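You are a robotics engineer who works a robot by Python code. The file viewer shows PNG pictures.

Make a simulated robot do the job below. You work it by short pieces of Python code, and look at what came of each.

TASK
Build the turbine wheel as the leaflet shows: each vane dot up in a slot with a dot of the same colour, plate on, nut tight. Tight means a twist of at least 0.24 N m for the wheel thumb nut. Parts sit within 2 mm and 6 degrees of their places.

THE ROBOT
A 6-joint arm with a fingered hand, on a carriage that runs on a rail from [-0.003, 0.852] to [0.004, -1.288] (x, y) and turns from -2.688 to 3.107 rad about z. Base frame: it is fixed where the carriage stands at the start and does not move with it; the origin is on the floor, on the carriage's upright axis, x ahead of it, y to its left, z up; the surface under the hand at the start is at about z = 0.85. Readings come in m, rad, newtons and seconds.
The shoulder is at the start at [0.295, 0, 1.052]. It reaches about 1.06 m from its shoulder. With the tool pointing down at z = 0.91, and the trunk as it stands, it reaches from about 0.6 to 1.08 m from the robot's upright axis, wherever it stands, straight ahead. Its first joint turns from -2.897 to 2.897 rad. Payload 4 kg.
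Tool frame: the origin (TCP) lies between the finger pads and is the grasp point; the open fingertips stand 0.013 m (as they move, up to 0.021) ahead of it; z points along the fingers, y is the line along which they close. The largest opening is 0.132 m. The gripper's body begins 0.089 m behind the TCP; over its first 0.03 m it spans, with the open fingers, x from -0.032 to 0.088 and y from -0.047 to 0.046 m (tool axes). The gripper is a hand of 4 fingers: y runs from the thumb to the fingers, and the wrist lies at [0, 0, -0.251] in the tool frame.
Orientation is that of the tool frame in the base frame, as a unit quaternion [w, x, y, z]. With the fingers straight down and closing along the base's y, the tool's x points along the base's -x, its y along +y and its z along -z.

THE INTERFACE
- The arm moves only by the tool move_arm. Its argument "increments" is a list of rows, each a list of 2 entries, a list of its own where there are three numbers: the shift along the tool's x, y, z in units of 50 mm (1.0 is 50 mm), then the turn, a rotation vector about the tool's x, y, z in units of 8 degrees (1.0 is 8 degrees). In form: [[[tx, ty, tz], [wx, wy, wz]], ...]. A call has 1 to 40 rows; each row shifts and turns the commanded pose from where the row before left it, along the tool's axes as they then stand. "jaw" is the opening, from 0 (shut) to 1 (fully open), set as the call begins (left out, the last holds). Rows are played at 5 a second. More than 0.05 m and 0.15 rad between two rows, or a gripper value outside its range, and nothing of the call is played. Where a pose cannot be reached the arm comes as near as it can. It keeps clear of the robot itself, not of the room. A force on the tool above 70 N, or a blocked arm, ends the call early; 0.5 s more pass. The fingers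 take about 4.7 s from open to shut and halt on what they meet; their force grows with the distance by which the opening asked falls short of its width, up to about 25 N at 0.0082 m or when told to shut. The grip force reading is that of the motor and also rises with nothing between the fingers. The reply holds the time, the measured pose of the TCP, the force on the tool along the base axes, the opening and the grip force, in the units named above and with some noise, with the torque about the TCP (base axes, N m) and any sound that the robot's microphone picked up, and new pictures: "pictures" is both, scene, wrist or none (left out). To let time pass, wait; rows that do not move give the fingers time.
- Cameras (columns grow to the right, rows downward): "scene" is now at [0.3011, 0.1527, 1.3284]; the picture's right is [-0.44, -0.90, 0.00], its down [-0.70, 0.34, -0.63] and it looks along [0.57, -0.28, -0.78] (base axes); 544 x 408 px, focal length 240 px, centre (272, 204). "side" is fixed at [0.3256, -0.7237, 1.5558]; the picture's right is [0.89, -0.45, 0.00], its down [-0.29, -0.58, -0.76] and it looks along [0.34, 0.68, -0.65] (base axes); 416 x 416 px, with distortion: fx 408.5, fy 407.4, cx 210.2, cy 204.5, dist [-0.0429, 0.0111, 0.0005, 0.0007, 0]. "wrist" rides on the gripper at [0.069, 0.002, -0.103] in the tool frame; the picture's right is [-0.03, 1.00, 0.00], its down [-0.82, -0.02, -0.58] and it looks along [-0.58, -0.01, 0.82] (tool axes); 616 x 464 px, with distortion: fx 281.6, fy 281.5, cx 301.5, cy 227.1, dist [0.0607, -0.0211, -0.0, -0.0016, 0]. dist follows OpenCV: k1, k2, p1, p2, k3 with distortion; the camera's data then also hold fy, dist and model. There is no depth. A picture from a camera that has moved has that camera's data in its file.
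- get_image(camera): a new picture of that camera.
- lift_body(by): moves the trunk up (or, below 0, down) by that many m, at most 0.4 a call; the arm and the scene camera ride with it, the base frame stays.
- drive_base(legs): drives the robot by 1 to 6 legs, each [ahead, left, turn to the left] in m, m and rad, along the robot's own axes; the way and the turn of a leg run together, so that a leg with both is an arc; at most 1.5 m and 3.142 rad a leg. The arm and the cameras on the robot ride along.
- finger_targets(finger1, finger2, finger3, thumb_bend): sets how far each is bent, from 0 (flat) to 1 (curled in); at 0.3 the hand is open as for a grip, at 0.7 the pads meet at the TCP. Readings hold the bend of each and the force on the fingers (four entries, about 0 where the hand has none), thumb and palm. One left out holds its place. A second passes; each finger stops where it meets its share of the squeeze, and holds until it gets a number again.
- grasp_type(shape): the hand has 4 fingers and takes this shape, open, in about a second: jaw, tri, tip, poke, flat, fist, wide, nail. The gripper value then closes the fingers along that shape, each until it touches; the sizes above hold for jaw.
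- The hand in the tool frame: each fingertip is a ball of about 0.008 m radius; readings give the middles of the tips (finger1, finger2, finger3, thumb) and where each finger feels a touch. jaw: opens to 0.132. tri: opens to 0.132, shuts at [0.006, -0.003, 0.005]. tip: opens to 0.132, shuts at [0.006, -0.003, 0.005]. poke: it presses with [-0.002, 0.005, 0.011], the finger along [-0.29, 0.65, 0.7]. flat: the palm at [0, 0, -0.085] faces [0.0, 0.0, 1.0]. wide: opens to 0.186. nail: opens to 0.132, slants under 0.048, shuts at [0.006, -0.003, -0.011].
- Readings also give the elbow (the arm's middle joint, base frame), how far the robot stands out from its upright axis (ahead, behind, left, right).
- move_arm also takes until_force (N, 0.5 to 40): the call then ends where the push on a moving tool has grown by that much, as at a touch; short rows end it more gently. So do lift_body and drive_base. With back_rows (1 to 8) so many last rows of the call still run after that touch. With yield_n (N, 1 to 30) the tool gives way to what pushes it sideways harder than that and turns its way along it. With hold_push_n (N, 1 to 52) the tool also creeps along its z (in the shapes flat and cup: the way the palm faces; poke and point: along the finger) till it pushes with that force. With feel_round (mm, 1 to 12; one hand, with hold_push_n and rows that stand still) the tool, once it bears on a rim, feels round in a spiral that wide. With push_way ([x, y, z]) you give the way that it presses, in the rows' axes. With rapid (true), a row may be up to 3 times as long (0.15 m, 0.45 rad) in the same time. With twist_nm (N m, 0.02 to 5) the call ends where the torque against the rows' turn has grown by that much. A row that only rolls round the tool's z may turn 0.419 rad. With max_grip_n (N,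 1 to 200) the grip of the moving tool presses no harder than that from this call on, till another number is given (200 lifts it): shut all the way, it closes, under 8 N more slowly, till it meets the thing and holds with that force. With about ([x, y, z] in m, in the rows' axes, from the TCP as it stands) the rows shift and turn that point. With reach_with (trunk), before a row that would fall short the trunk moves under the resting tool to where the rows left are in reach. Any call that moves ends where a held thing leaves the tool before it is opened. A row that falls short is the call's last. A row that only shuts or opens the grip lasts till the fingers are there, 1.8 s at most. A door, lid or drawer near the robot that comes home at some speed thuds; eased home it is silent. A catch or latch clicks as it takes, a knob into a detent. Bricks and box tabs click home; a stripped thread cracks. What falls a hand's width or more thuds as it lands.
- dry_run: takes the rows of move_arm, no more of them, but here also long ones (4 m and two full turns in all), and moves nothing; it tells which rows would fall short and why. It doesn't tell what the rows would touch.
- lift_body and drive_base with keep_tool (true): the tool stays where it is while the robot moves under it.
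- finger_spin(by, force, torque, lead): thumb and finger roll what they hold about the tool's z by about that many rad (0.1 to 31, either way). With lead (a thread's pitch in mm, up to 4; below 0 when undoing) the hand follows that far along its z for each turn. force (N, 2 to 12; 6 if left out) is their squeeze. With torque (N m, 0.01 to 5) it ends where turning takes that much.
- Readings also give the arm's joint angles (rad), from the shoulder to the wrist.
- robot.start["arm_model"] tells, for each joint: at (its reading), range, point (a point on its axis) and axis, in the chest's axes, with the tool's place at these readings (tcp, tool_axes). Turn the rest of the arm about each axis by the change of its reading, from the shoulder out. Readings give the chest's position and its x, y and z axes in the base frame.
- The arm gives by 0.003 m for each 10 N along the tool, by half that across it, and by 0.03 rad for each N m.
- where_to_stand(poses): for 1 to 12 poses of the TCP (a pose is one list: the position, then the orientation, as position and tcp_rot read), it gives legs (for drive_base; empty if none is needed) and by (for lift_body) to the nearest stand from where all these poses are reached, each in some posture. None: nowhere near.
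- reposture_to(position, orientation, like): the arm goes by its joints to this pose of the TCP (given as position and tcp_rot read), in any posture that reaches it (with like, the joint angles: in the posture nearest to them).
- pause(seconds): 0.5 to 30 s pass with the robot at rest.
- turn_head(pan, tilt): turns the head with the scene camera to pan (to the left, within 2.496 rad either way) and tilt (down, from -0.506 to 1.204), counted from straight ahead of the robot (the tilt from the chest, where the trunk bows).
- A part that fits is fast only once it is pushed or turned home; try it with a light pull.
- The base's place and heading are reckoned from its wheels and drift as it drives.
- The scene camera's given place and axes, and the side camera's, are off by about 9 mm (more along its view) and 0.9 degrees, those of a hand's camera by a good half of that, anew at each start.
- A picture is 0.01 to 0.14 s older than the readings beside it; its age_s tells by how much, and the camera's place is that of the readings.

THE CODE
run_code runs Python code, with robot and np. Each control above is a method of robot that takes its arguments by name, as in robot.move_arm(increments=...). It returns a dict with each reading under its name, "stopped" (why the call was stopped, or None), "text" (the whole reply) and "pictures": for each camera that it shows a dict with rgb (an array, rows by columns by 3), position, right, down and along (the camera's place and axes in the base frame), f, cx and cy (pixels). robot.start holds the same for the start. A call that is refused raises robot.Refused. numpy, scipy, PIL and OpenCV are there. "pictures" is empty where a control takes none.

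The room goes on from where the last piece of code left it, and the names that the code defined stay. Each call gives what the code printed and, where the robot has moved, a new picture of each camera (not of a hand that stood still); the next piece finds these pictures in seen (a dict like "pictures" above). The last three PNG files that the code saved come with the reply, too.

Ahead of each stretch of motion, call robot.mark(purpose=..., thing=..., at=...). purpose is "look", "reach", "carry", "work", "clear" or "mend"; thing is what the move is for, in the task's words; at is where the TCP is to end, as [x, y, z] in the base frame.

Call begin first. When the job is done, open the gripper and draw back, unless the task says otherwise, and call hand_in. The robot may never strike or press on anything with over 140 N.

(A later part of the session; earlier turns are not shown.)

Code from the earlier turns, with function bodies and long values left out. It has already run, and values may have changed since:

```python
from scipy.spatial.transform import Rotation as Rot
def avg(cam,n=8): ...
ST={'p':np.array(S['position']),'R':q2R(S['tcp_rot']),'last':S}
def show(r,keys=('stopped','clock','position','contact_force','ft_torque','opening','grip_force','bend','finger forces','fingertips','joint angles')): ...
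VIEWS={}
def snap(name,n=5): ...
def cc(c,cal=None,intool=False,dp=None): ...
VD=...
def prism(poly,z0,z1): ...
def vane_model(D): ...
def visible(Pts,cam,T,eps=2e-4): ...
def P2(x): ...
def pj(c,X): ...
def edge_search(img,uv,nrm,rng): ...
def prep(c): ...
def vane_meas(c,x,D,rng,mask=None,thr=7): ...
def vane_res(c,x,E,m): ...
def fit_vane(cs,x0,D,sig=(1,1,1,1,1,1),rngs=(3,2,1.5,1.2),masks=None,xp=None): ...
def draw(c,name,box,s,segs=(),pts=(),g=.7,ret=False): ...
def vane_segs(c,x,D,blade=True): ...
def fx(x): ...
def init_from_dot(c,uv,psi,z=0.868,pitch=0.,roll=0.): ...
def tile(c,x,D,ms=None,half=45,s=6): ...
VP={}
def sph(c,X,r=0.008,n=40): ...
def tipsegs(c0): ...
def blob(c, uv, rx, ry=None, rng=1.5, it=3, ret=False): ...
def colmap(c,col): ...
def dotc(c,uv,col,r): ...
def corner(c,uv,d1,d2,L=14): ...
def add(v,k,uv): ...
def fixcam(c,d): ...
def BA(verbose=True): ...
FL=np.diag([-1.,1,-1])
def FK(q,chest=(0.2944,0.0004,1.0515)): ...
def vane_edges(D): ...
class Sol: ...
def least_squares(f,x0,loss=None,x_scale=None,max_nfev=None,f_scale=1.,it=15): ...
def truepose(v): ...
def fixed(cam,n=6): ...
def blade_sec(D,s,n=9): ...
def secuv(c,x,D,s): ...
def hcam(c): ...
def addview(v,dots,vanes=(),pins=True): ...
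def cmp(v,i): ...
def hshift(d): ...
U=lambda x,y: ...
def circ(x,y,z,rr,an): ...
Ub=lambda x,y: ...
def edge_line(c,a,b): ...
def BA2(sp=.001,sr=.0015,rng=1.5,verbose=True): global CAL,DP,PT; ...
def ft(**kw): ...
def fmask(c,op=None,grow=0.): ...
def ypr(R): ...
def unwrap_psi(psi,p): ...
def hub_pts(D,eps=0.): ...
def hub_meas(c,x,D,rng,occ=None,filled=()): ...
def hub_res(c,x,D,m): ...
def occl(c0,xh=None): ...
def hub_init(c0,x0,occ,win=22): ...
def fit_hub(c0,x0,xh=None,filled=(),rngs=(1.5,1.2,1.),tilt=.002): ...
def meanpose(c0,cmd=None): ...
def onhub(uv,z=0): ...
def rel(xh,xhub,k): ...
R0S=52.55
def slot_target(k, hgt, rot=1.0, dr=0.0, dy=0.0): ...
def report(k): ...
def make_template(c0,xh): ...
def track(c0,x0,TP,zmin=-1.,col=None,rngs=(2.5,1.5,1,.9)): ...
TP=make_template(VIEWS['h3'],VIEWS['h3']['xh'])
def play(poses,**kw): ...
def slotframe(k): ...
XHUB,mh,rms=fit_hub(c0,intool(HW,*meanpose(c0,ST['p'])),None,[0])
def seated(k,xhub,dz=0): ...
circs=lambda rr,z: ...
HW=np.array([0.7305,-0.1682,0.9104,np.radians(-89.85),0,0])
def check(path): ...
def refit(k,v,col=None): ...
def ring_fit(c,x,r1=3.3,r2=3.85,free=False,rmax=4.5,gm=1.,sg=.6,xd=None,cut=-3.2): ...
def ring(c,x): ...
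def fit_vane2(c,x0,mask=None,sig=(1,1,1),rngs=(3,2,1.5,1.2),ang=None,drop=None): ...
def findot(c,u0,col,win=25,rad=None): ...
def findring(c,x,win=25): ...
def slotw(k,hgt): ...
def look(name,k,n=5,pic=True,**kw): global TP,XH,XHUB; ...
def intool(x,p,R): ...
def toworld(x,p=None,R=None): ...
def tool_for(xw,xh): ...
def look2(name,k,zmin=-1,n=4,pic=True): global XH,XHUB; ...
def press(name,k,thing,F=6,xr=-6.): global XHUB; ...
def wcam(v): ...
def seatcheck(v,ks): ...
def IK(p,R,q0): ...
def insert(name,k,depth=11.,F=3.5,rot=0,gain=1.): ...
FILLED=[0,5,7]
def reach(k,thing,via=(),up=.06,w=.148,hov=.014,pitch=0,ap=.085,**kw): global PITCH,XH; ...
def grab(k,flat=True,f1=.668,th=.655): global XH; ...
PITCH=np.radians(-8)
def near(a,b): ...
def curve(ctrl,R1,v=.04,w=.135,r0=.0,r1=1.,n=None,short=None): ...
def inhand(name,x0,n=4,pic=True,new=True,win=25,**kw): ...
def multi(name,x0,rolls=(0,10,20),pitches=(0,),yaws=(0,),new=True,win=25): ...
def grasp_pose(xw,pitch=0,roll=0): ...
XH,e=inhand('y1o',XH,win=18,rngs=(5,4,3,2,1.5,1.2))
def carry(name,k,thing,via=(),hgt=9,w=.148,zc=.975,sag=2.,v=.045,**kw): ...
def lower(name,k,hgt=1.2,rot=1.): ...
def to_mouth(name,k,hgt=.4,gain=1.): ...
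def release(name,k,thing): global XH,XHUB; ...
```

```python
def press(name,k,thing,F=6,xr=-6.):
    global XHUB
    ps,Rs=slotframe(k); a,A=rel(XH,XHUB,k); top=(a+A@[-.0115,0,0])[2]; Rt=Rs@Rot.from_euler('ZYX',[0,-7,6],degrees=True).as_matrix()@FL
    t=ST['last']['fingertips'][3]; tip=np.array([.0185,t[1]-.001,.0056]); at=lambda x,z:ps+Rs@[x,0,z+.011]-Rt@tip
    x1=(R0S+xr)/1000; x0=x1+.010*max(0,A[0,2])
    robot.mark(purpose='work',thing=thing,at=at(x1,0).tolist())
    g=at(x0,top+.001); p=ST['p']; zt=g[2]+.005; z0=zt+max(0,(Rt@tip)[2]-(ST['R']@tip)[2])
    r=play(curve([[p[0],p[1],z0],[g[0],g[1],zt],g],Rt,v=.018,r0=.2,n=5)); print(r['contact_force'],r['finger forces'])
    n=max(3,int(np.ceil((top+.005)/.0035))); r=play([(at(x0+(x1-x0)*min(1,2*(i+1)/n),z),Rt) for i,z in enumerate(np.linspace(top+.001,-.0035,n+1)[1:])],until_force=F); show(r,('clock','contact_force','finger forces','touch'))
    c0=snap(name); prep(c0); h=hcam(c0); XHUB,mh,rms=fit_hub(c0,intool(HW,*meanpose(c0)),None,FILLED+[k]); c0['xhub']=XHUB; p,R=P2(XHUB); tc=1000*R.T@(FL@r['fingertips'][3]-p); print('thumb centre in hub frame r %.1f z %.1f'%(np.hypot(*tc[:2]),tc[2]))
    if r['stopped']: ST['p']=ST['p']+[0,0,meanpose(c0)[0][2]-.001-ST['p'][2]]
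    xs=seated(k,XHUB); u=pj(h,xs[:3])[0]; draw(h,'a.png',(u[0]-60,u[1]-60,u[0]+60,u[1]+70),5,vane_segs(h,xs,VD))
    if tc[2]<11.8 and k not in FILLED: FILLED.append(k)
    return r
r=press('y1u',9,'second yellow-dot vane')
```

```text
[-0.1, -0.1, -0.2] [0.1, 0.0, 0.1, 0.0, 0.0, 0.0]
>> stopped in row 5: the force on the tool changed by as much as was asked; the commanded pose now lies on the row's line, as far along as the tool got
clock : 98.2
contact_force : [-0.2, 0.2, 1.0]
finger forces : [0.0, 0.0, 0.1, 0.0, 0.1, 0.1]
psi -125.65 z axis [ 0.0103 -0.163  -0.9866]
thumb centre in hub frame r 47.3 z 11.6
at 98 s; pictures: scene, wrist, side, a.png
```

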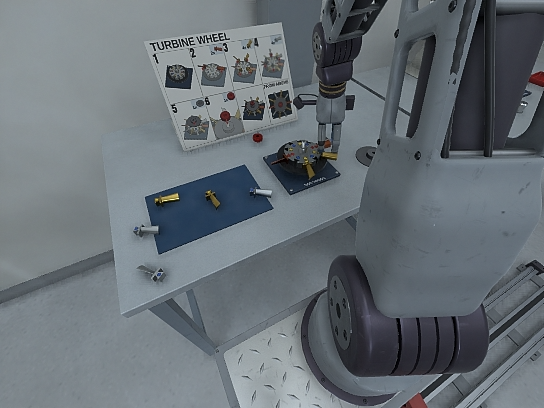

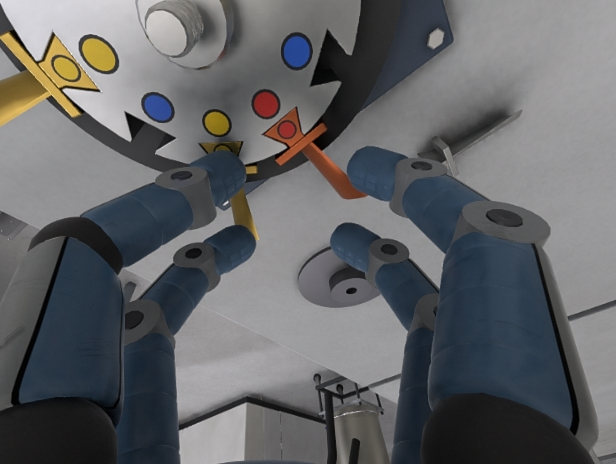

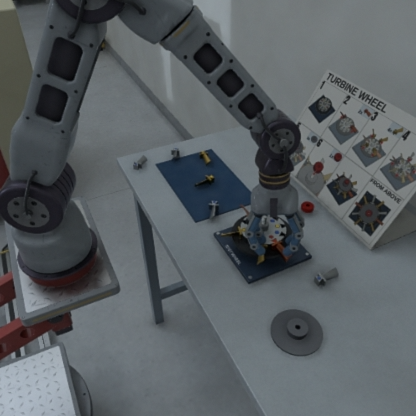

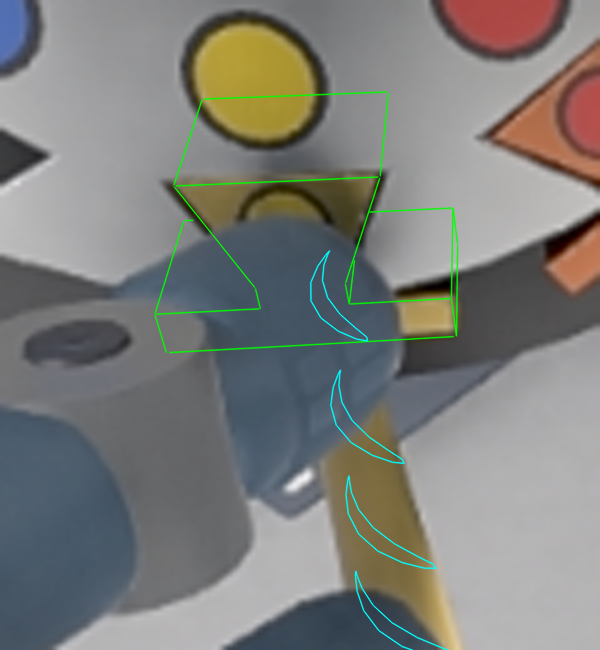

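```python
print(FILLED); GP=np.array([.0002,0,-.0022])
for k in('y2','y3','b1','b2','b3','b4'): VP[k][2]-=.001
def grab(k,flat=True,f1=.672,th=.648,zt=(-.8,1.3)):
    global XH
    xw=toworld(XH)
    if flat: xw[4:]=0
    g,Rt=grasp_pose(xw,PITCH); g=g-[0,0,.0003]
    r=play(curve([g+[0,0,.007],g],Rt,n=3,r1=.67)); XH,e=inhand(k+'b',intool(xw,ST['p'],ST['R']),win=10)
    if not(abs(e[0])<.9 and abs(e[1])<2 and zt[0]<e[2]<zt[1]):
        r=play([(hshift(e*.8),ST['R'])]); x0=XH.copy(); x0[:3]-=e*.8/1000; XH,e=inhand(k+'b2',x0,win=10)
    assert abs(e[0])<1. and abs(e[1])<2.2 and zt[0]-.1<e[2]<zt[1]+.2
    r=ft(finger1=f1,thumb_bend=th); show(r,('clock','contact_force','finger forces','fingertips','touch')); XH,e=inhand(k+'c',XH,win=18); return e
e=reach('y2','third yellow-dot vane',via=[[.68,-.08,1.0]],up=.06)
if abs(e[0])<5 and abs(e[1])<5: e=grab('y2',zt=(-1.3,1.3))
```

```text
[0, 5, 7, 9]
14 [0.7096 0.1111 0.8715]
clock : 101.5
contact_force : [0.0, -0.8, 0.1]
joint angles : [-0.264, 0.372, 0.0, 2.199, -0.003, 0.571, 1.744]
psi -174.61 z axis [ 0.0021 -0.0019 -1.    ]
y2a in hand [-0.0185  0.0007 -0.0184 -0.3     0.     -0.3   ] n 222 rms 0.28 ring 5.8 sc 7.7 grip pt [ -0.32   0.7  -15.6 ]
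read-cmd [-1.1 -0.4  0.7] world [   0.729     0.1119    0.8677 -174.9       0.1      -0.2   ] [   0.7295    0.113     0.8687 -174.5       0.        0.    ]
y2b in hand [-0.0176 -0.0001 -0.0034  0.3     0.3    -0.4   ] n 249 rms 0.34 ring 6.0 sc 7.7 grip pt [ 0.61 -0.14 -0.59]
clock : 103.8
contact_force : [-0.1, 1.0, -0.5]
finger forces : [6.7, 0.1, 0.0, 0.0, 7.4, 0.1]
fingertips : [[0.018, 0.0189, 0.0068], [-0.0185, 0.026, 0.005], [-0.0177, -0.0263, 0.0063], [0.0188, -0.0178, 0.0054]]
touch : [[0.0176, 0.012, 0.0067], None, None, [0.0182, -0.0133, 0.0058]]
psi -175.07 z axis [ 0.0021 -0.0019 -1.    ]
y2c in hand [-0.0178  0.0002 -0.0022  0.2     1.     -2.6   ] n 212 rms 0.29 ring 5.5 sc 7.7 grip pt [0.4  0.06 0.58]
at 104 s; pictures: scene, wrist, side, a.png
```

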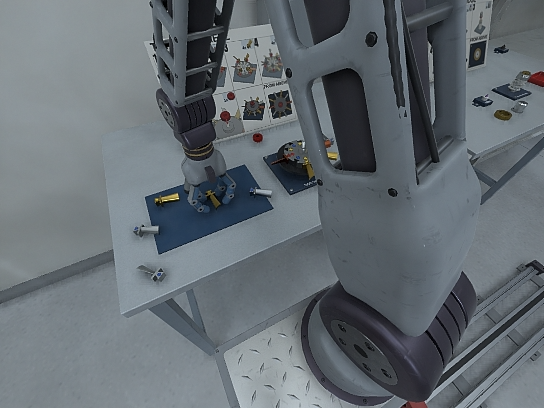

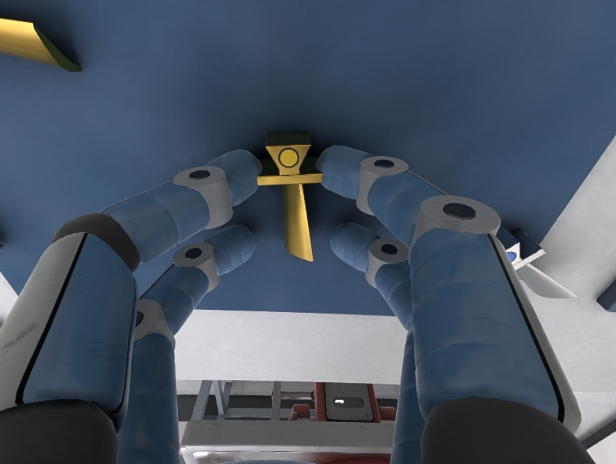

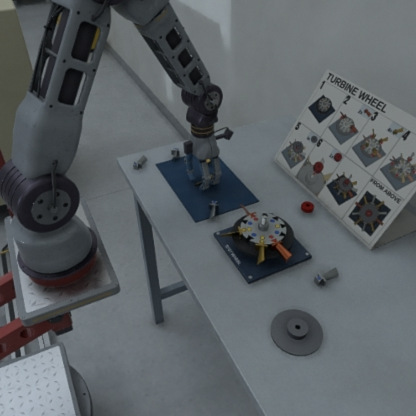

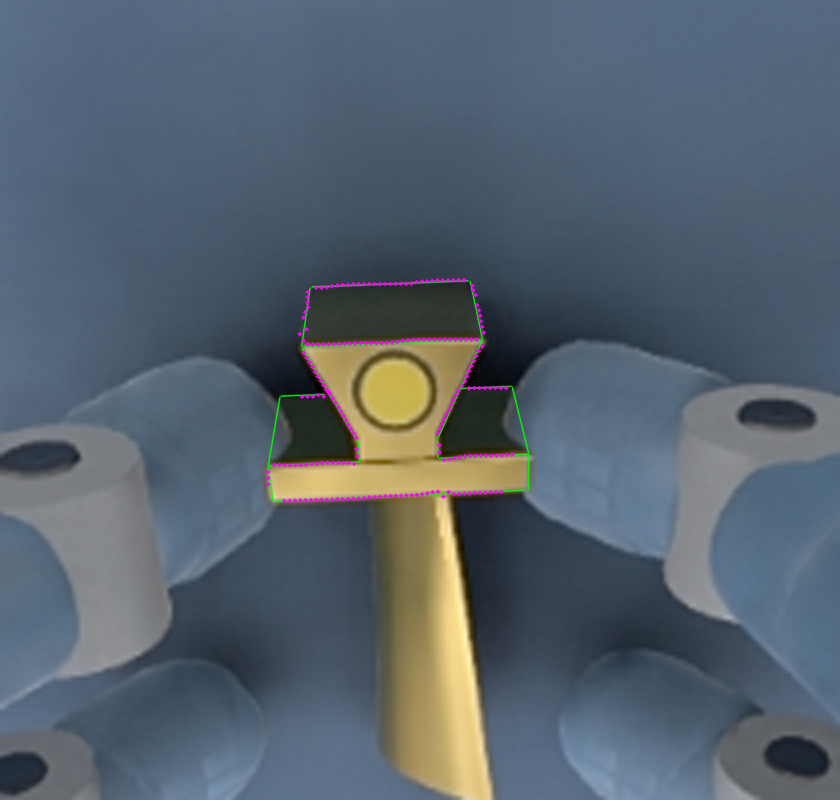

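```python
b=carry('y2',2,'third yellow-dot vane',via=[[.795,-.04,.975]],hgt=10,sag=2.5)
DR=0.
if abs(b[0])<5 and abs(b[1])<5 and VIEWS['y2e']['inf']['rms']<.45: b=lower('y2f',2,1.0)
```

```text
25 [ 0.7988 -0.1889  0.9407]
clock : 109.4
contact_force : [-0.4, -0.4, -1.0]
finger forces : [6.8, 0.0, 0.0, 0.1, 6.8, 0.0]
joint angles : [0.382, 0.447, 0.0, 1.866, 0.073, 0.773, -1.682]
psi -18.51 z axis [ 0.0709  0.025  -0.9972]
y2e in hand [-0.0176  0.0014 -0.0018 -0.7     6.     -5.3   ] n 219 rms 0.36 ring 5.0 sc 6.9 grip pt [0.4  1.17 1.03]
hub rms 0.15 244 [  0.7303  -0.1666   0.9103 -89.8      0.      -0.    ] read-cmd [0.5 0.1 1.1]
root bottom err [-0.01  1.05 12.  ] top [ 0.76  1.66 28.65] ypr [-1.14  2.58 -2.58]
clock : 110.6
contact_force : [0.3, -0.3, -0.9]
finger forces : [6.8, 0.0, 0.0, 0.0, 6.8, 0.0]
psi -17.7 z axis [ 0.1278  0.0571 -0.9901]
y2f [-0.0175  0.0014 -0.0019 -0.8     6.     -5.3   ] 0.17 240 hub 0.18 217
root bottom err [-0.83 -0.16  0.94] top [-0.83 -0.17 17.94] ypr [-0.04 -0.    0.04]
at 111 s; pictures: scene, wrist, side, a.png
```

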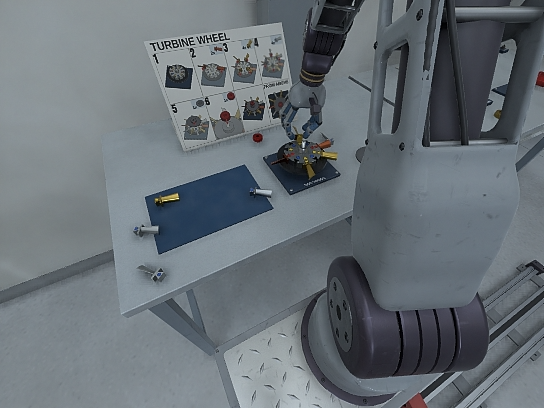

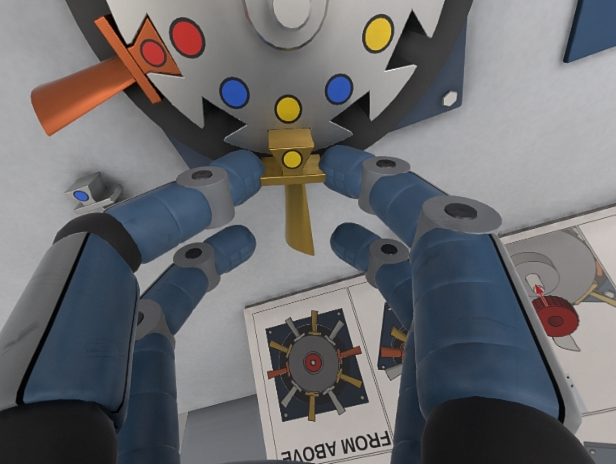

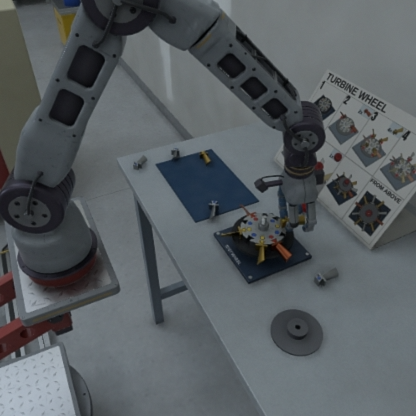

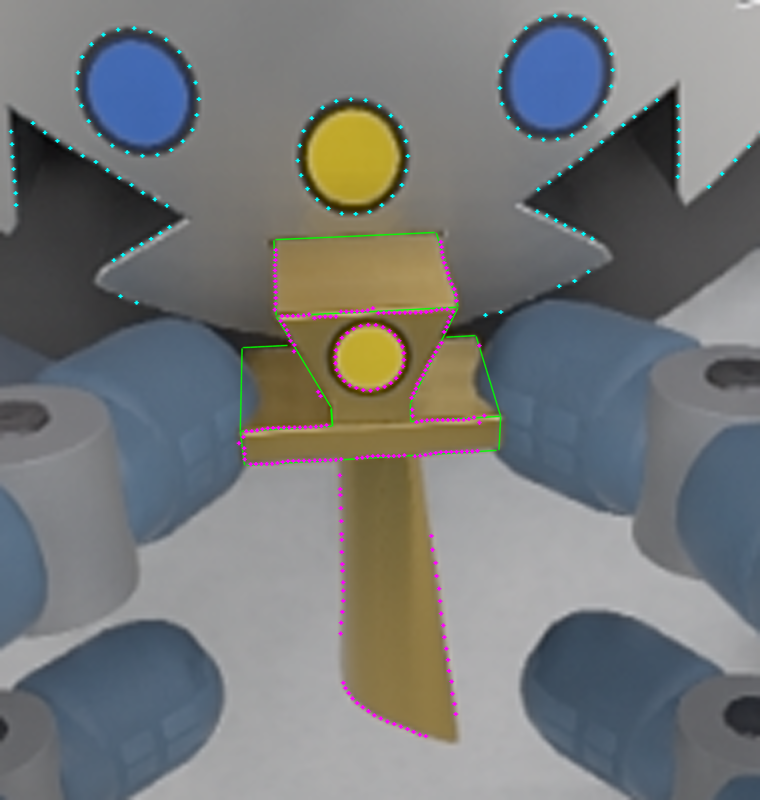

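```python
DR=-.25
def finish(nm,k,thing,depth,F=3.5,h1=-.3,g1=.7):
    global b
    p0=XH[4]; b=to_mouth(nm+'g',k,h1,g1)
    if not(abs(b[0]-DR)<.4 and abs(b[1])<.3 and abs(XH[4]-p0)<.012):
        b=to_mouth(nm+'g2',k,min(-.8,b[2]-.2),.85)
        if not(abs(b[0]-DR)<.45 and abs(b[1])<.35 and abs(XH[4]-p0)<.02): return False
    b=insert(nm+'h',k,depth=depth,F=F,gain=.7); return True
ok=finish('y2',2,'third yellow-dot vane',9.5)
```

```text
y2g [-0.0175  0.0014 -0.0019 -0.7     5.9    -5.3   ] 0.16 242 hub 0.19 220
root bottom err [-0.18 -0.37  0.34] top [-0.23 -0.39 17.36] ypr [-0.07 -0.16  0.04]
y2g2 [-0.0173  0.0014 -0.0021 -1.      7.4    -5.3   ] 0.26 245 hub 0.16 213
root bottom err [-0.26 -0.28 -1.53] top [ 0.15 -0.33 15.3 ] ypr [-0.18  1.4   0.1 ]
at 112 s; pictures: scene, wrist, side, a.png
```

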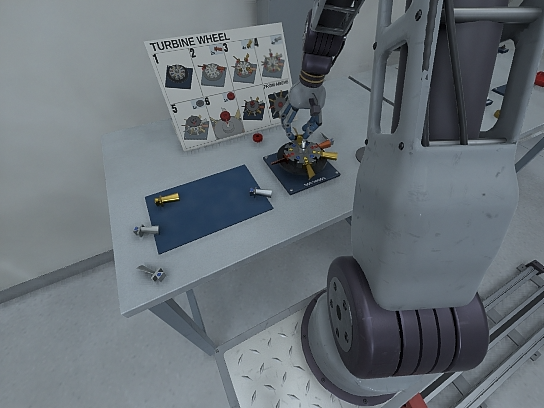

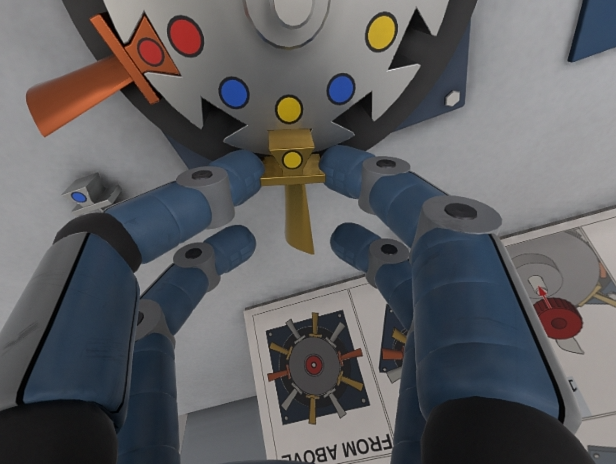

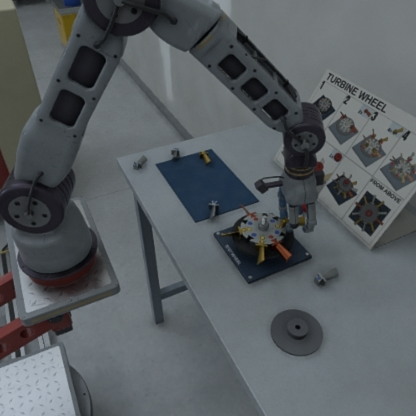

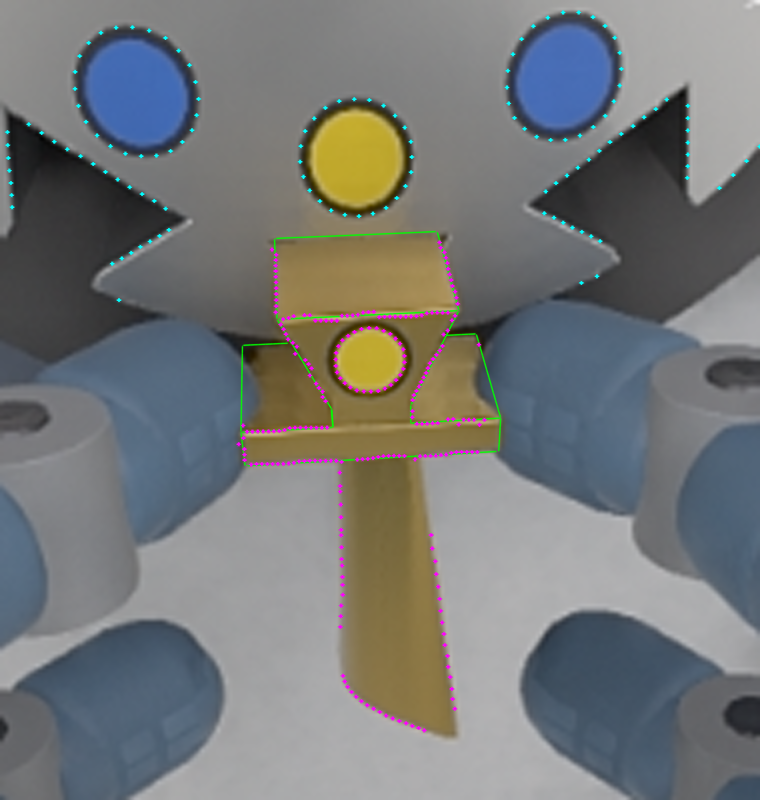

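```python
DR=-.35; b=insert('y2h',2,depth=9,gain=1)
if b[2]<-5.5:
    b=release('y2j',2,'third yellow-dot vane')
    if -16.3<b[2]<-5: r=press('y2k',2,'third yellow-dot vane')
```

```text
clock : 112.8
contact_force : [1.7, -1.6, 3.2]
finger forces : [8.0, 0.0, 0.0, 0.0, 8.8, 0.0]
touch : [[0.0192, 0.0154, 0.0068], None, None, [0.0183, -0.0127, 0.0049]]
psi -17.7 z axis [ 0.1298  0.0568 -0.9899]
y2h [-0.0173  0.0014 -0.0017 -0.8     9.2    -5.4   ] 0.25 229 hub 0.18 205
root bottom err [-0.23 -0.07 -6.8 ] top [ 0.66 -0.01  9.8 ] ypr [ 0.22  3.06 -0.08]
[0.1, 0.0, 0.0, 0.0, 0.0, 0.1] [-0.6, -0.1, -1.1]
y2j in hand [-0.0154  0.0012 -0.0016 -1.3    16.2    -4.3   ] n 153 rms 0.47 ring 4.9 sc 7.1 grip pt [2.21 1.01 1.23]
root bottom err [-0.66 -0.15 -7.65] top [ 1.89 -0.23  8.06] ypr [-0.37  8.91  0.07]
[-0.1, 0.6, 0.9] [0.0, 0.1, 0.0, 0.0, 0.1, 0.1]
>> stopped in row 5: the force on the tool changed by as much as was asked; the commanded pose now lies on the row's line, as far along as the tool got
clock : 117.1
contact_force : [0.6, -0.4, 0.9]
finger forces : [0.1, 0.0, 0.0, 0.0, 1.0, 0.1]
touch : [None, None, None, [0.0218, -0.0306, 0.0143]]
psi -17.81 z axis [ 0.1493  0.0659 -0.9866]
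thumb centre in hub frame r 47.8 z 11.0
at 117 s; pictures: scene, wrist, side, b.png, a.png
```

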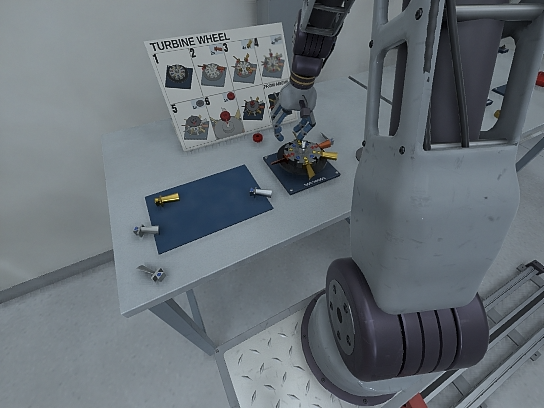

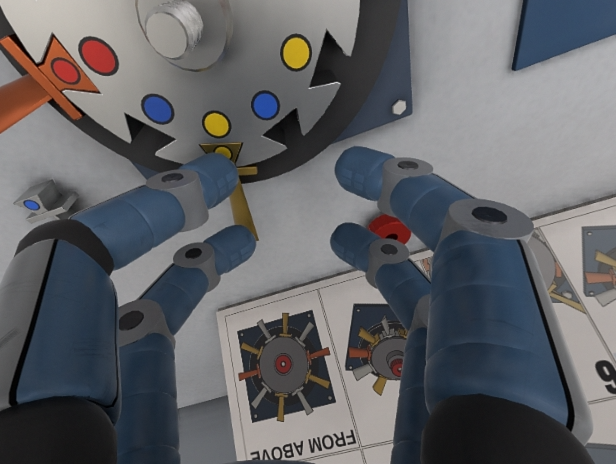

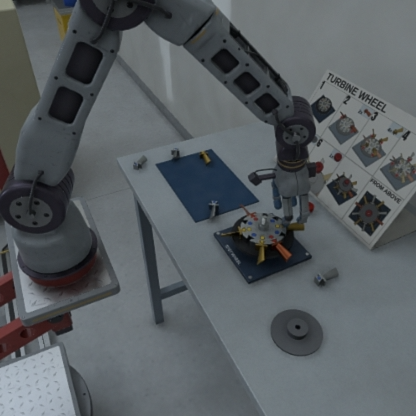

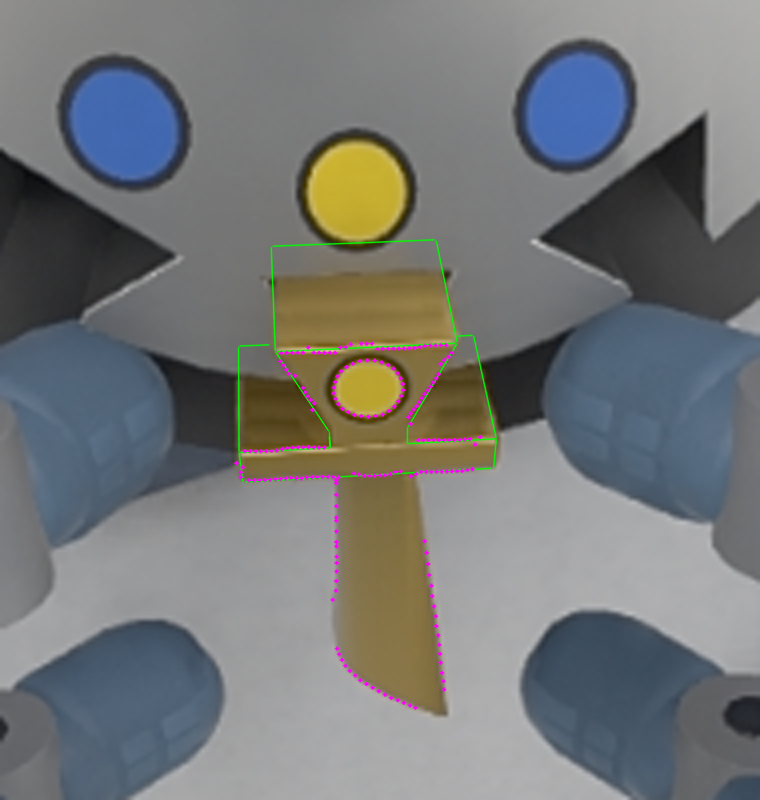

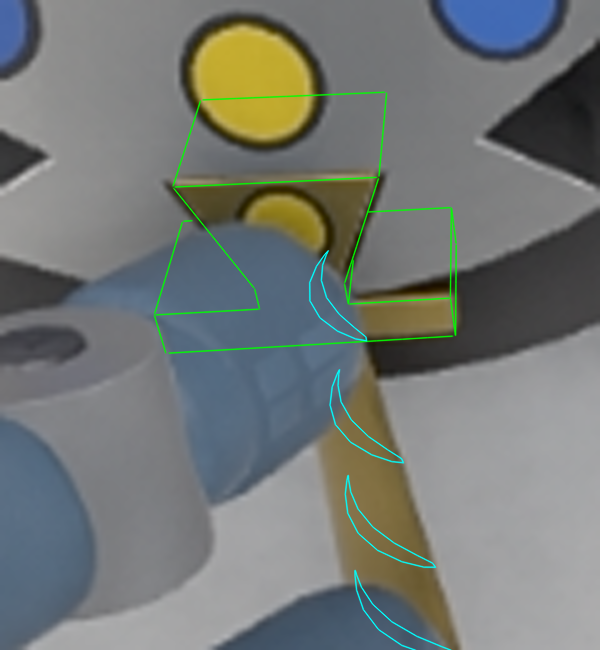

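```python
import inspect
from PIL import Image
for nm,fn in (('scene','a.png'),('side','b.png'),('wrist','c.png')):
    c=avg(nm,3); im=Image.fromarray(np.clip(c['rgb'],0,255).astype(np.uint8)); im.resize((im.width*2,im.height*2),Image.LANCZOS).save(fn)
```

```text
at 117 s; pictures: a.png, b.png, c.png
```

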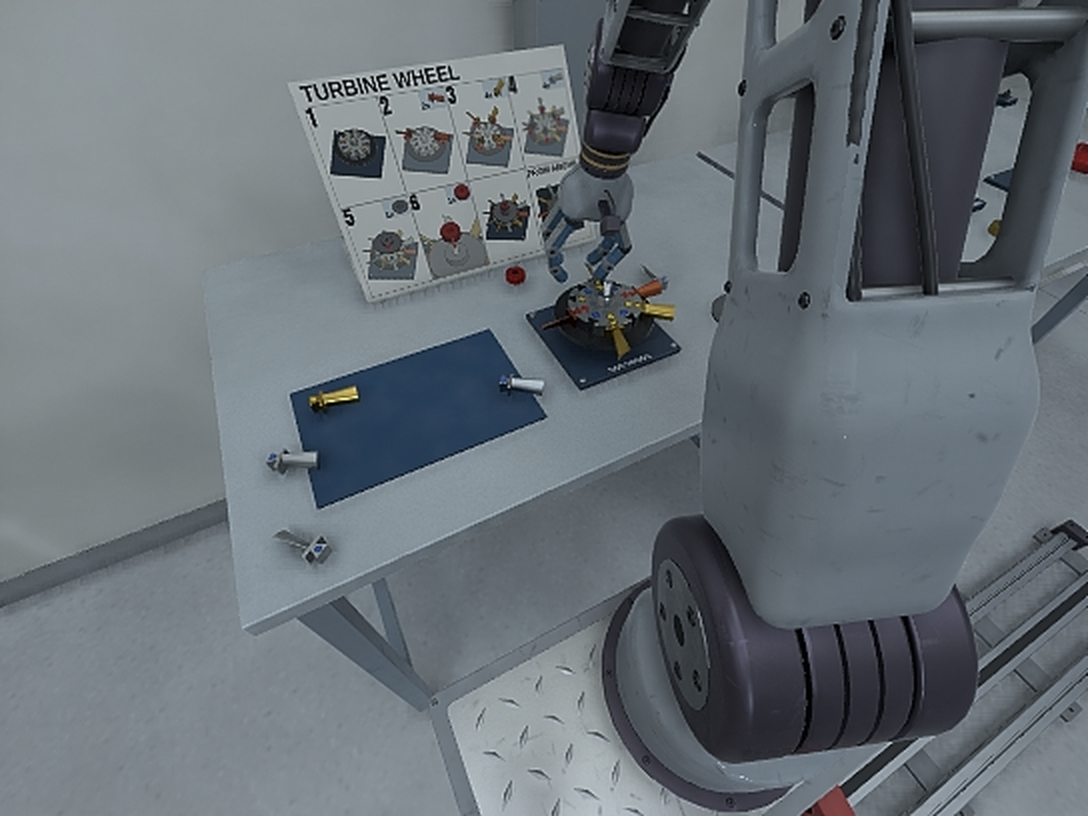

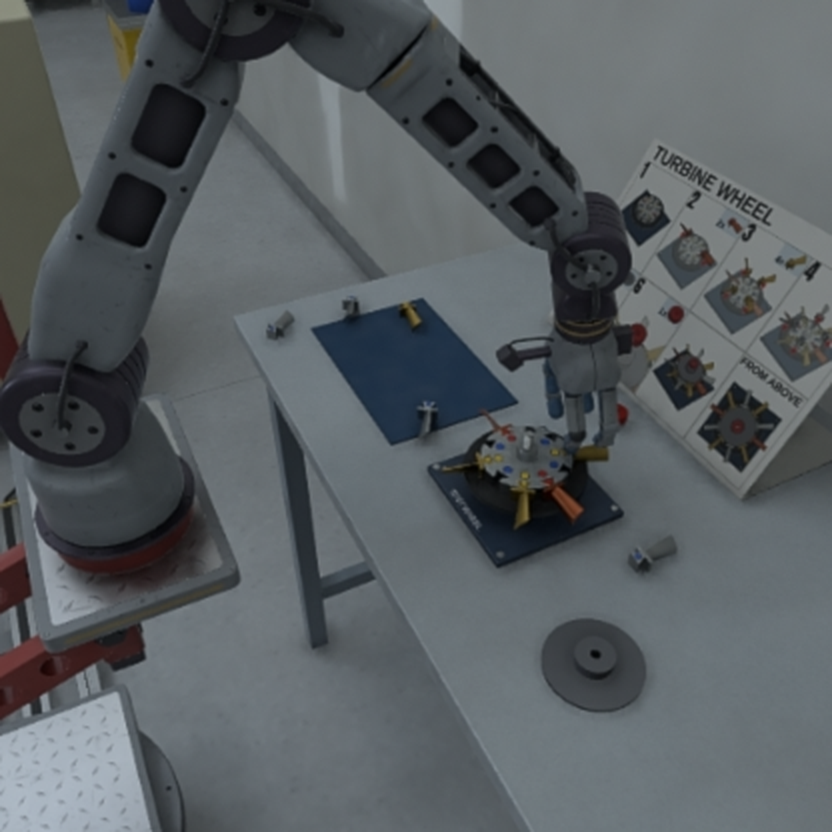

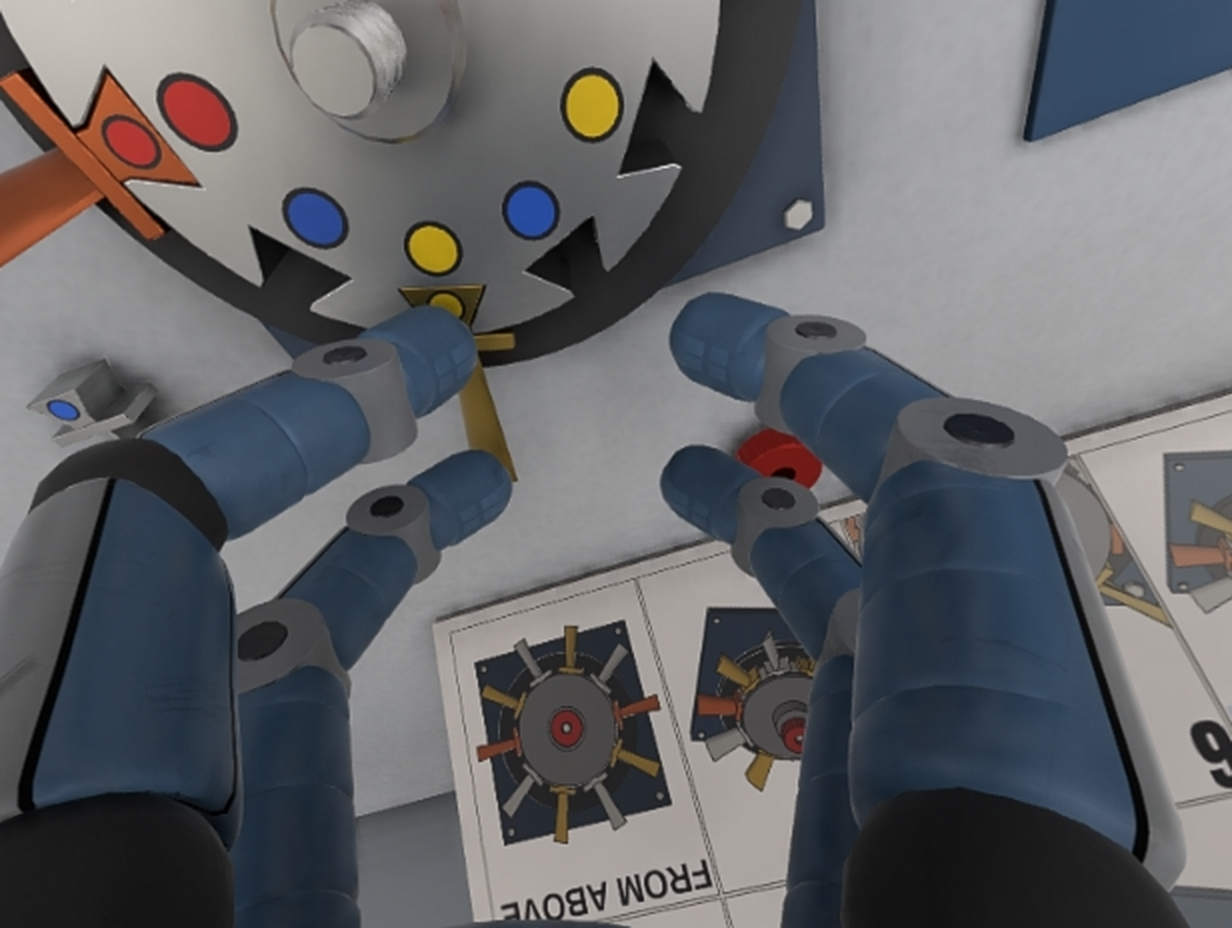

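```python
GP=np.array([.0001,0,-.0012]); thing='yellow vane'
e=reach('y3',thing,via=[[.79,.03,.985]],up=.05)
```

```text
14 [0.7648 0.2127 0.8725]
clock : 120.3
contact_force : [0.2, 0.5, 0.6]
joint angles : [-0.428, 0.515, 0.0, 1.927, 0.002, 0.702, 0.609]
psi -100.55 z axis [-0.0015 -0.0013 -1.    ]
y3a in hand [-0.017   0.0007 -0.0201  0.7     0.3     0.3   ] n 214 rms 0.26 ring 5.1 sc 7.6 grip pt [  1.05   0.67 -16.27]
read-cmd [0.3 1.3 1.4] world [  0.7691   0.2321   0.8676 -99.8      0.3      0.2   ] [   0.7684    0.2322    0.8687 -100.4       0.        0.    ]
at 120 s; pictures: scene, wrist, side, a.png
```

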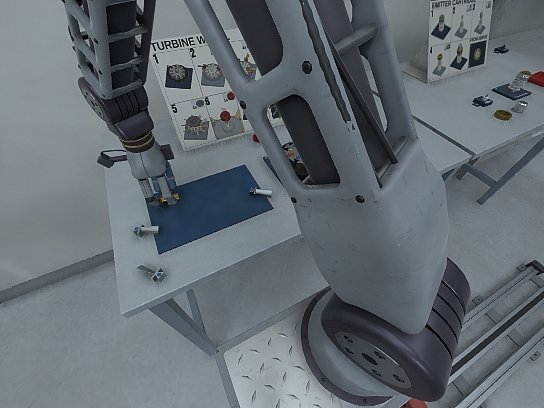

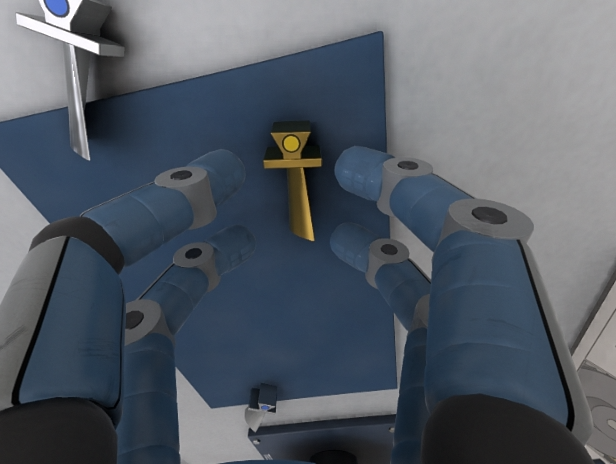

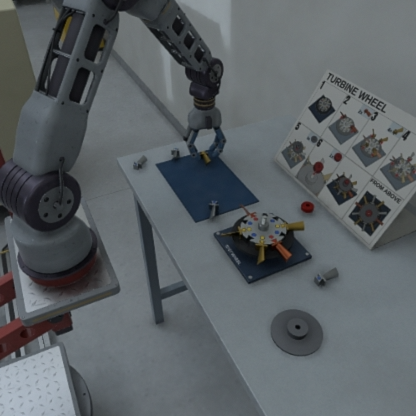

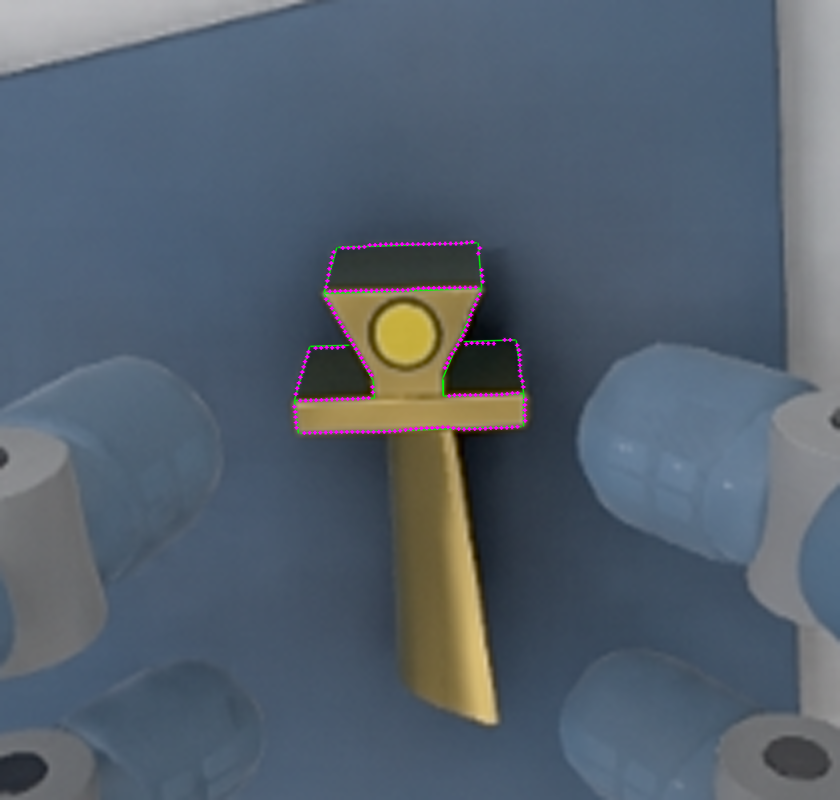

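```python
e=grab('y3',flat=True,zt=(-.8,1.2))
```

```text
y3b in hand [-0.0189 -0.0009 -0.0026 -0.1     0.3     0.3   ] n 245 rms 0.26 ring 4.8 sc 7.7 grip pt [-0.78 -0.86  1.24]
y3b2 in hand [-0.0184  0.0004 -0.003   0.1     0.2     0.2   ] n 247 rms 0.26 ring 4.5 sc 7.6 grip pt [-0.34  0.39  0.83]
clock : 123.0
contact_force : [-0.4, 0.0, 1.4]
finger forces : [6.7, 0.1, 0.0, 0.1, 7.3, 0.0]
fingertips : [[0.0175, 0.0191, 0.0077], [-0.0185, 0.026, 0.005], [-0.0177, -0.0263, 0.0063], [0.0185, -0.0181, 0.0042]]
touch : [[0.0174, 0.0139, 0.0064], None, None, [0.0175, -0.0129, 0.0054]]
psi -99.98 z axis [-0.0026  0.0031 -1.    ]
y3c in hand [-0.0182 -0.0003 -0.0032  0.3     0.7    -1.8   ] n 210 rms 0.28 ring 5.2 sc 7.7 grip pt [-0.16 -0.36  0.62]
at 123 s; pictures: scene, wrist, side, a.png
```

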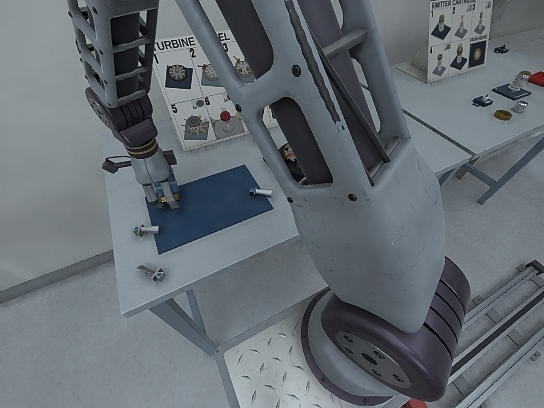

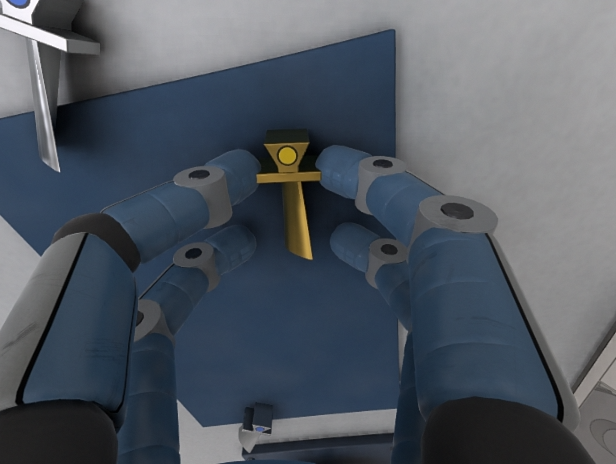

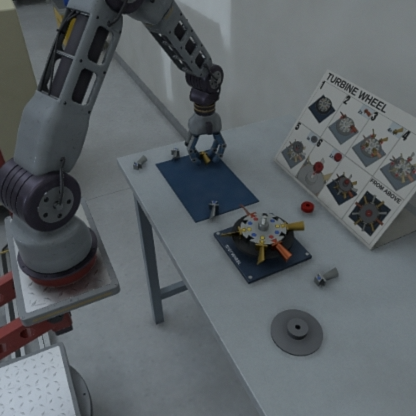

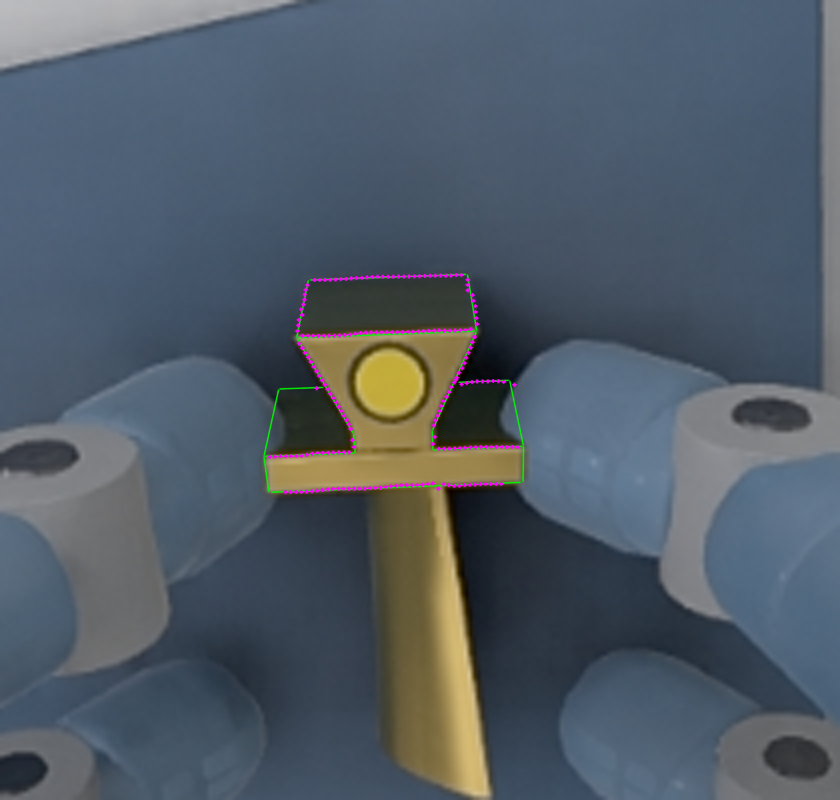

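```python
b=carry('y3',4,thing,via=[[.772,.05,.975]],hgt=10,sag=4)
```

```text
25 [ 0.7727 -0.1079  0.9421]
clock : 128.5
contact_force : [-0.7, -0.5, -0.5]
finger forces : [6.7, 0.0, 0.0, 0.1, 6.5, 0.1]
joint angles : [0.267, 0.386, 0.0, 1.97, 0.12, 0.794, -2.857]
psi 53.46 z axis [ 0.0203  0.0841 -0.9963]
y3e in hand [-0.0177  0.0017 -0.0034 -0.3     5.8    -7.4   ] n 209 rms 0.35 ring 4.3 sc 7.6 grip pt [0.26 1.52 0.42]
hub rms 0.18 195 [  0.7311  -0.1661   0.9097 -89.8      0.1     -0.1   ] read-cmd [ 0.6 -0.3 -0.5]
root bottom err [-0.31  0.18 10.28] top [ 0.11  1.7  27.03] ypr [-0.88  1.34 -5.52]
at 128 s; pictures: scene, wrist, side, a.png
```

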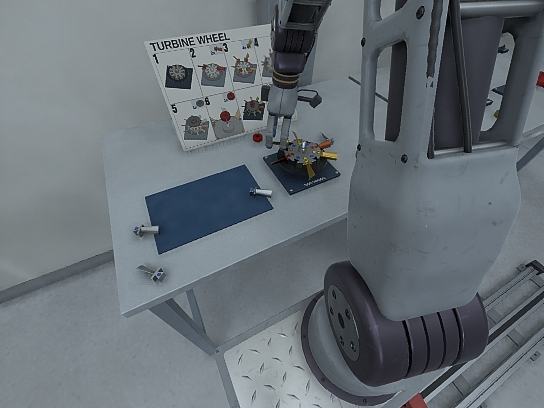

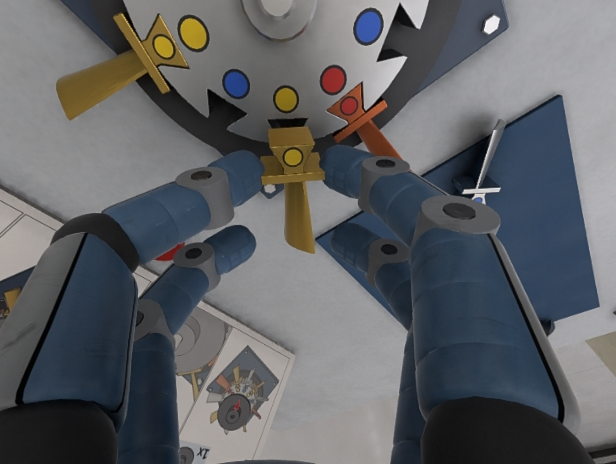

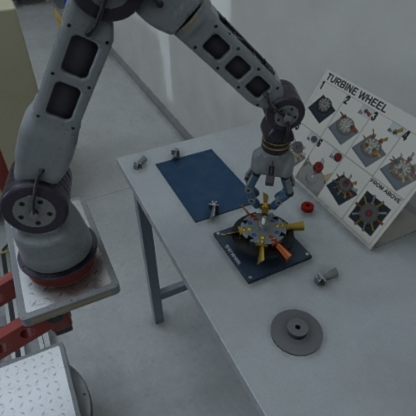

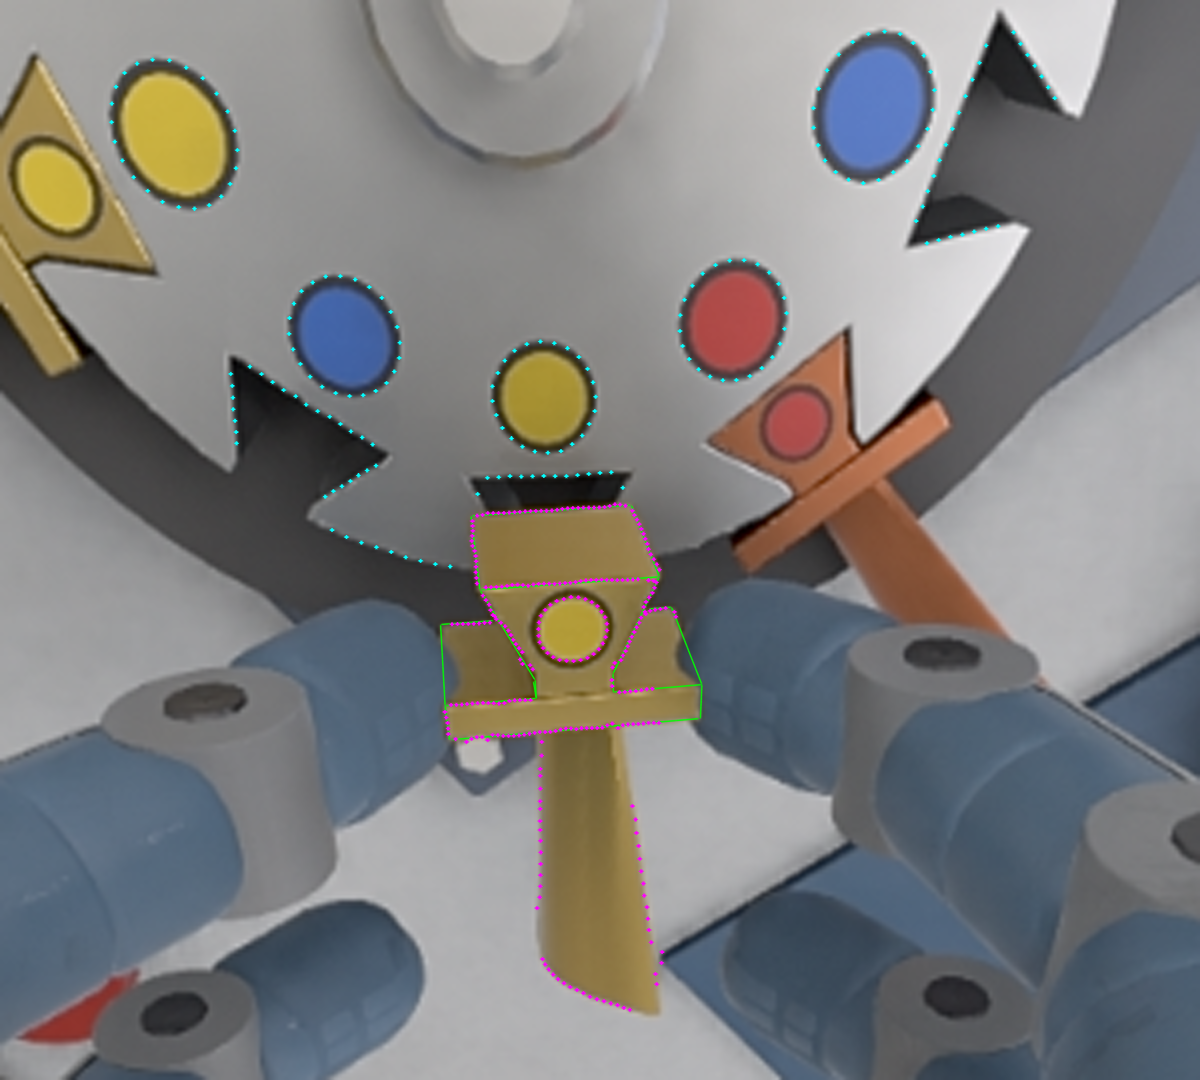

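```python
DR=-.15
b=lower('y3f',4,1.0)
```

```text
clock : 129.5
contact_force : [0.6, -0.5, -1.3]
finger forces : [6.6, 0.0, 0.0, 0.0, 6.6, 0.0]
psi 54.07 z axis [-0.0429  0.1617 -0.9859]
y3f [-0.0178  0.0017 -0.0033 -0.4     5.9    -7.3   ] 0.15 235 hub 0.2 179
root bottom err [ 0.24 -0.22  1.78] top [ 0.16 -0.2  18.81] ypr [ 0.24 -0.27  0.03]
at 130 s; pictures: scene, wrist, side, a.png
```

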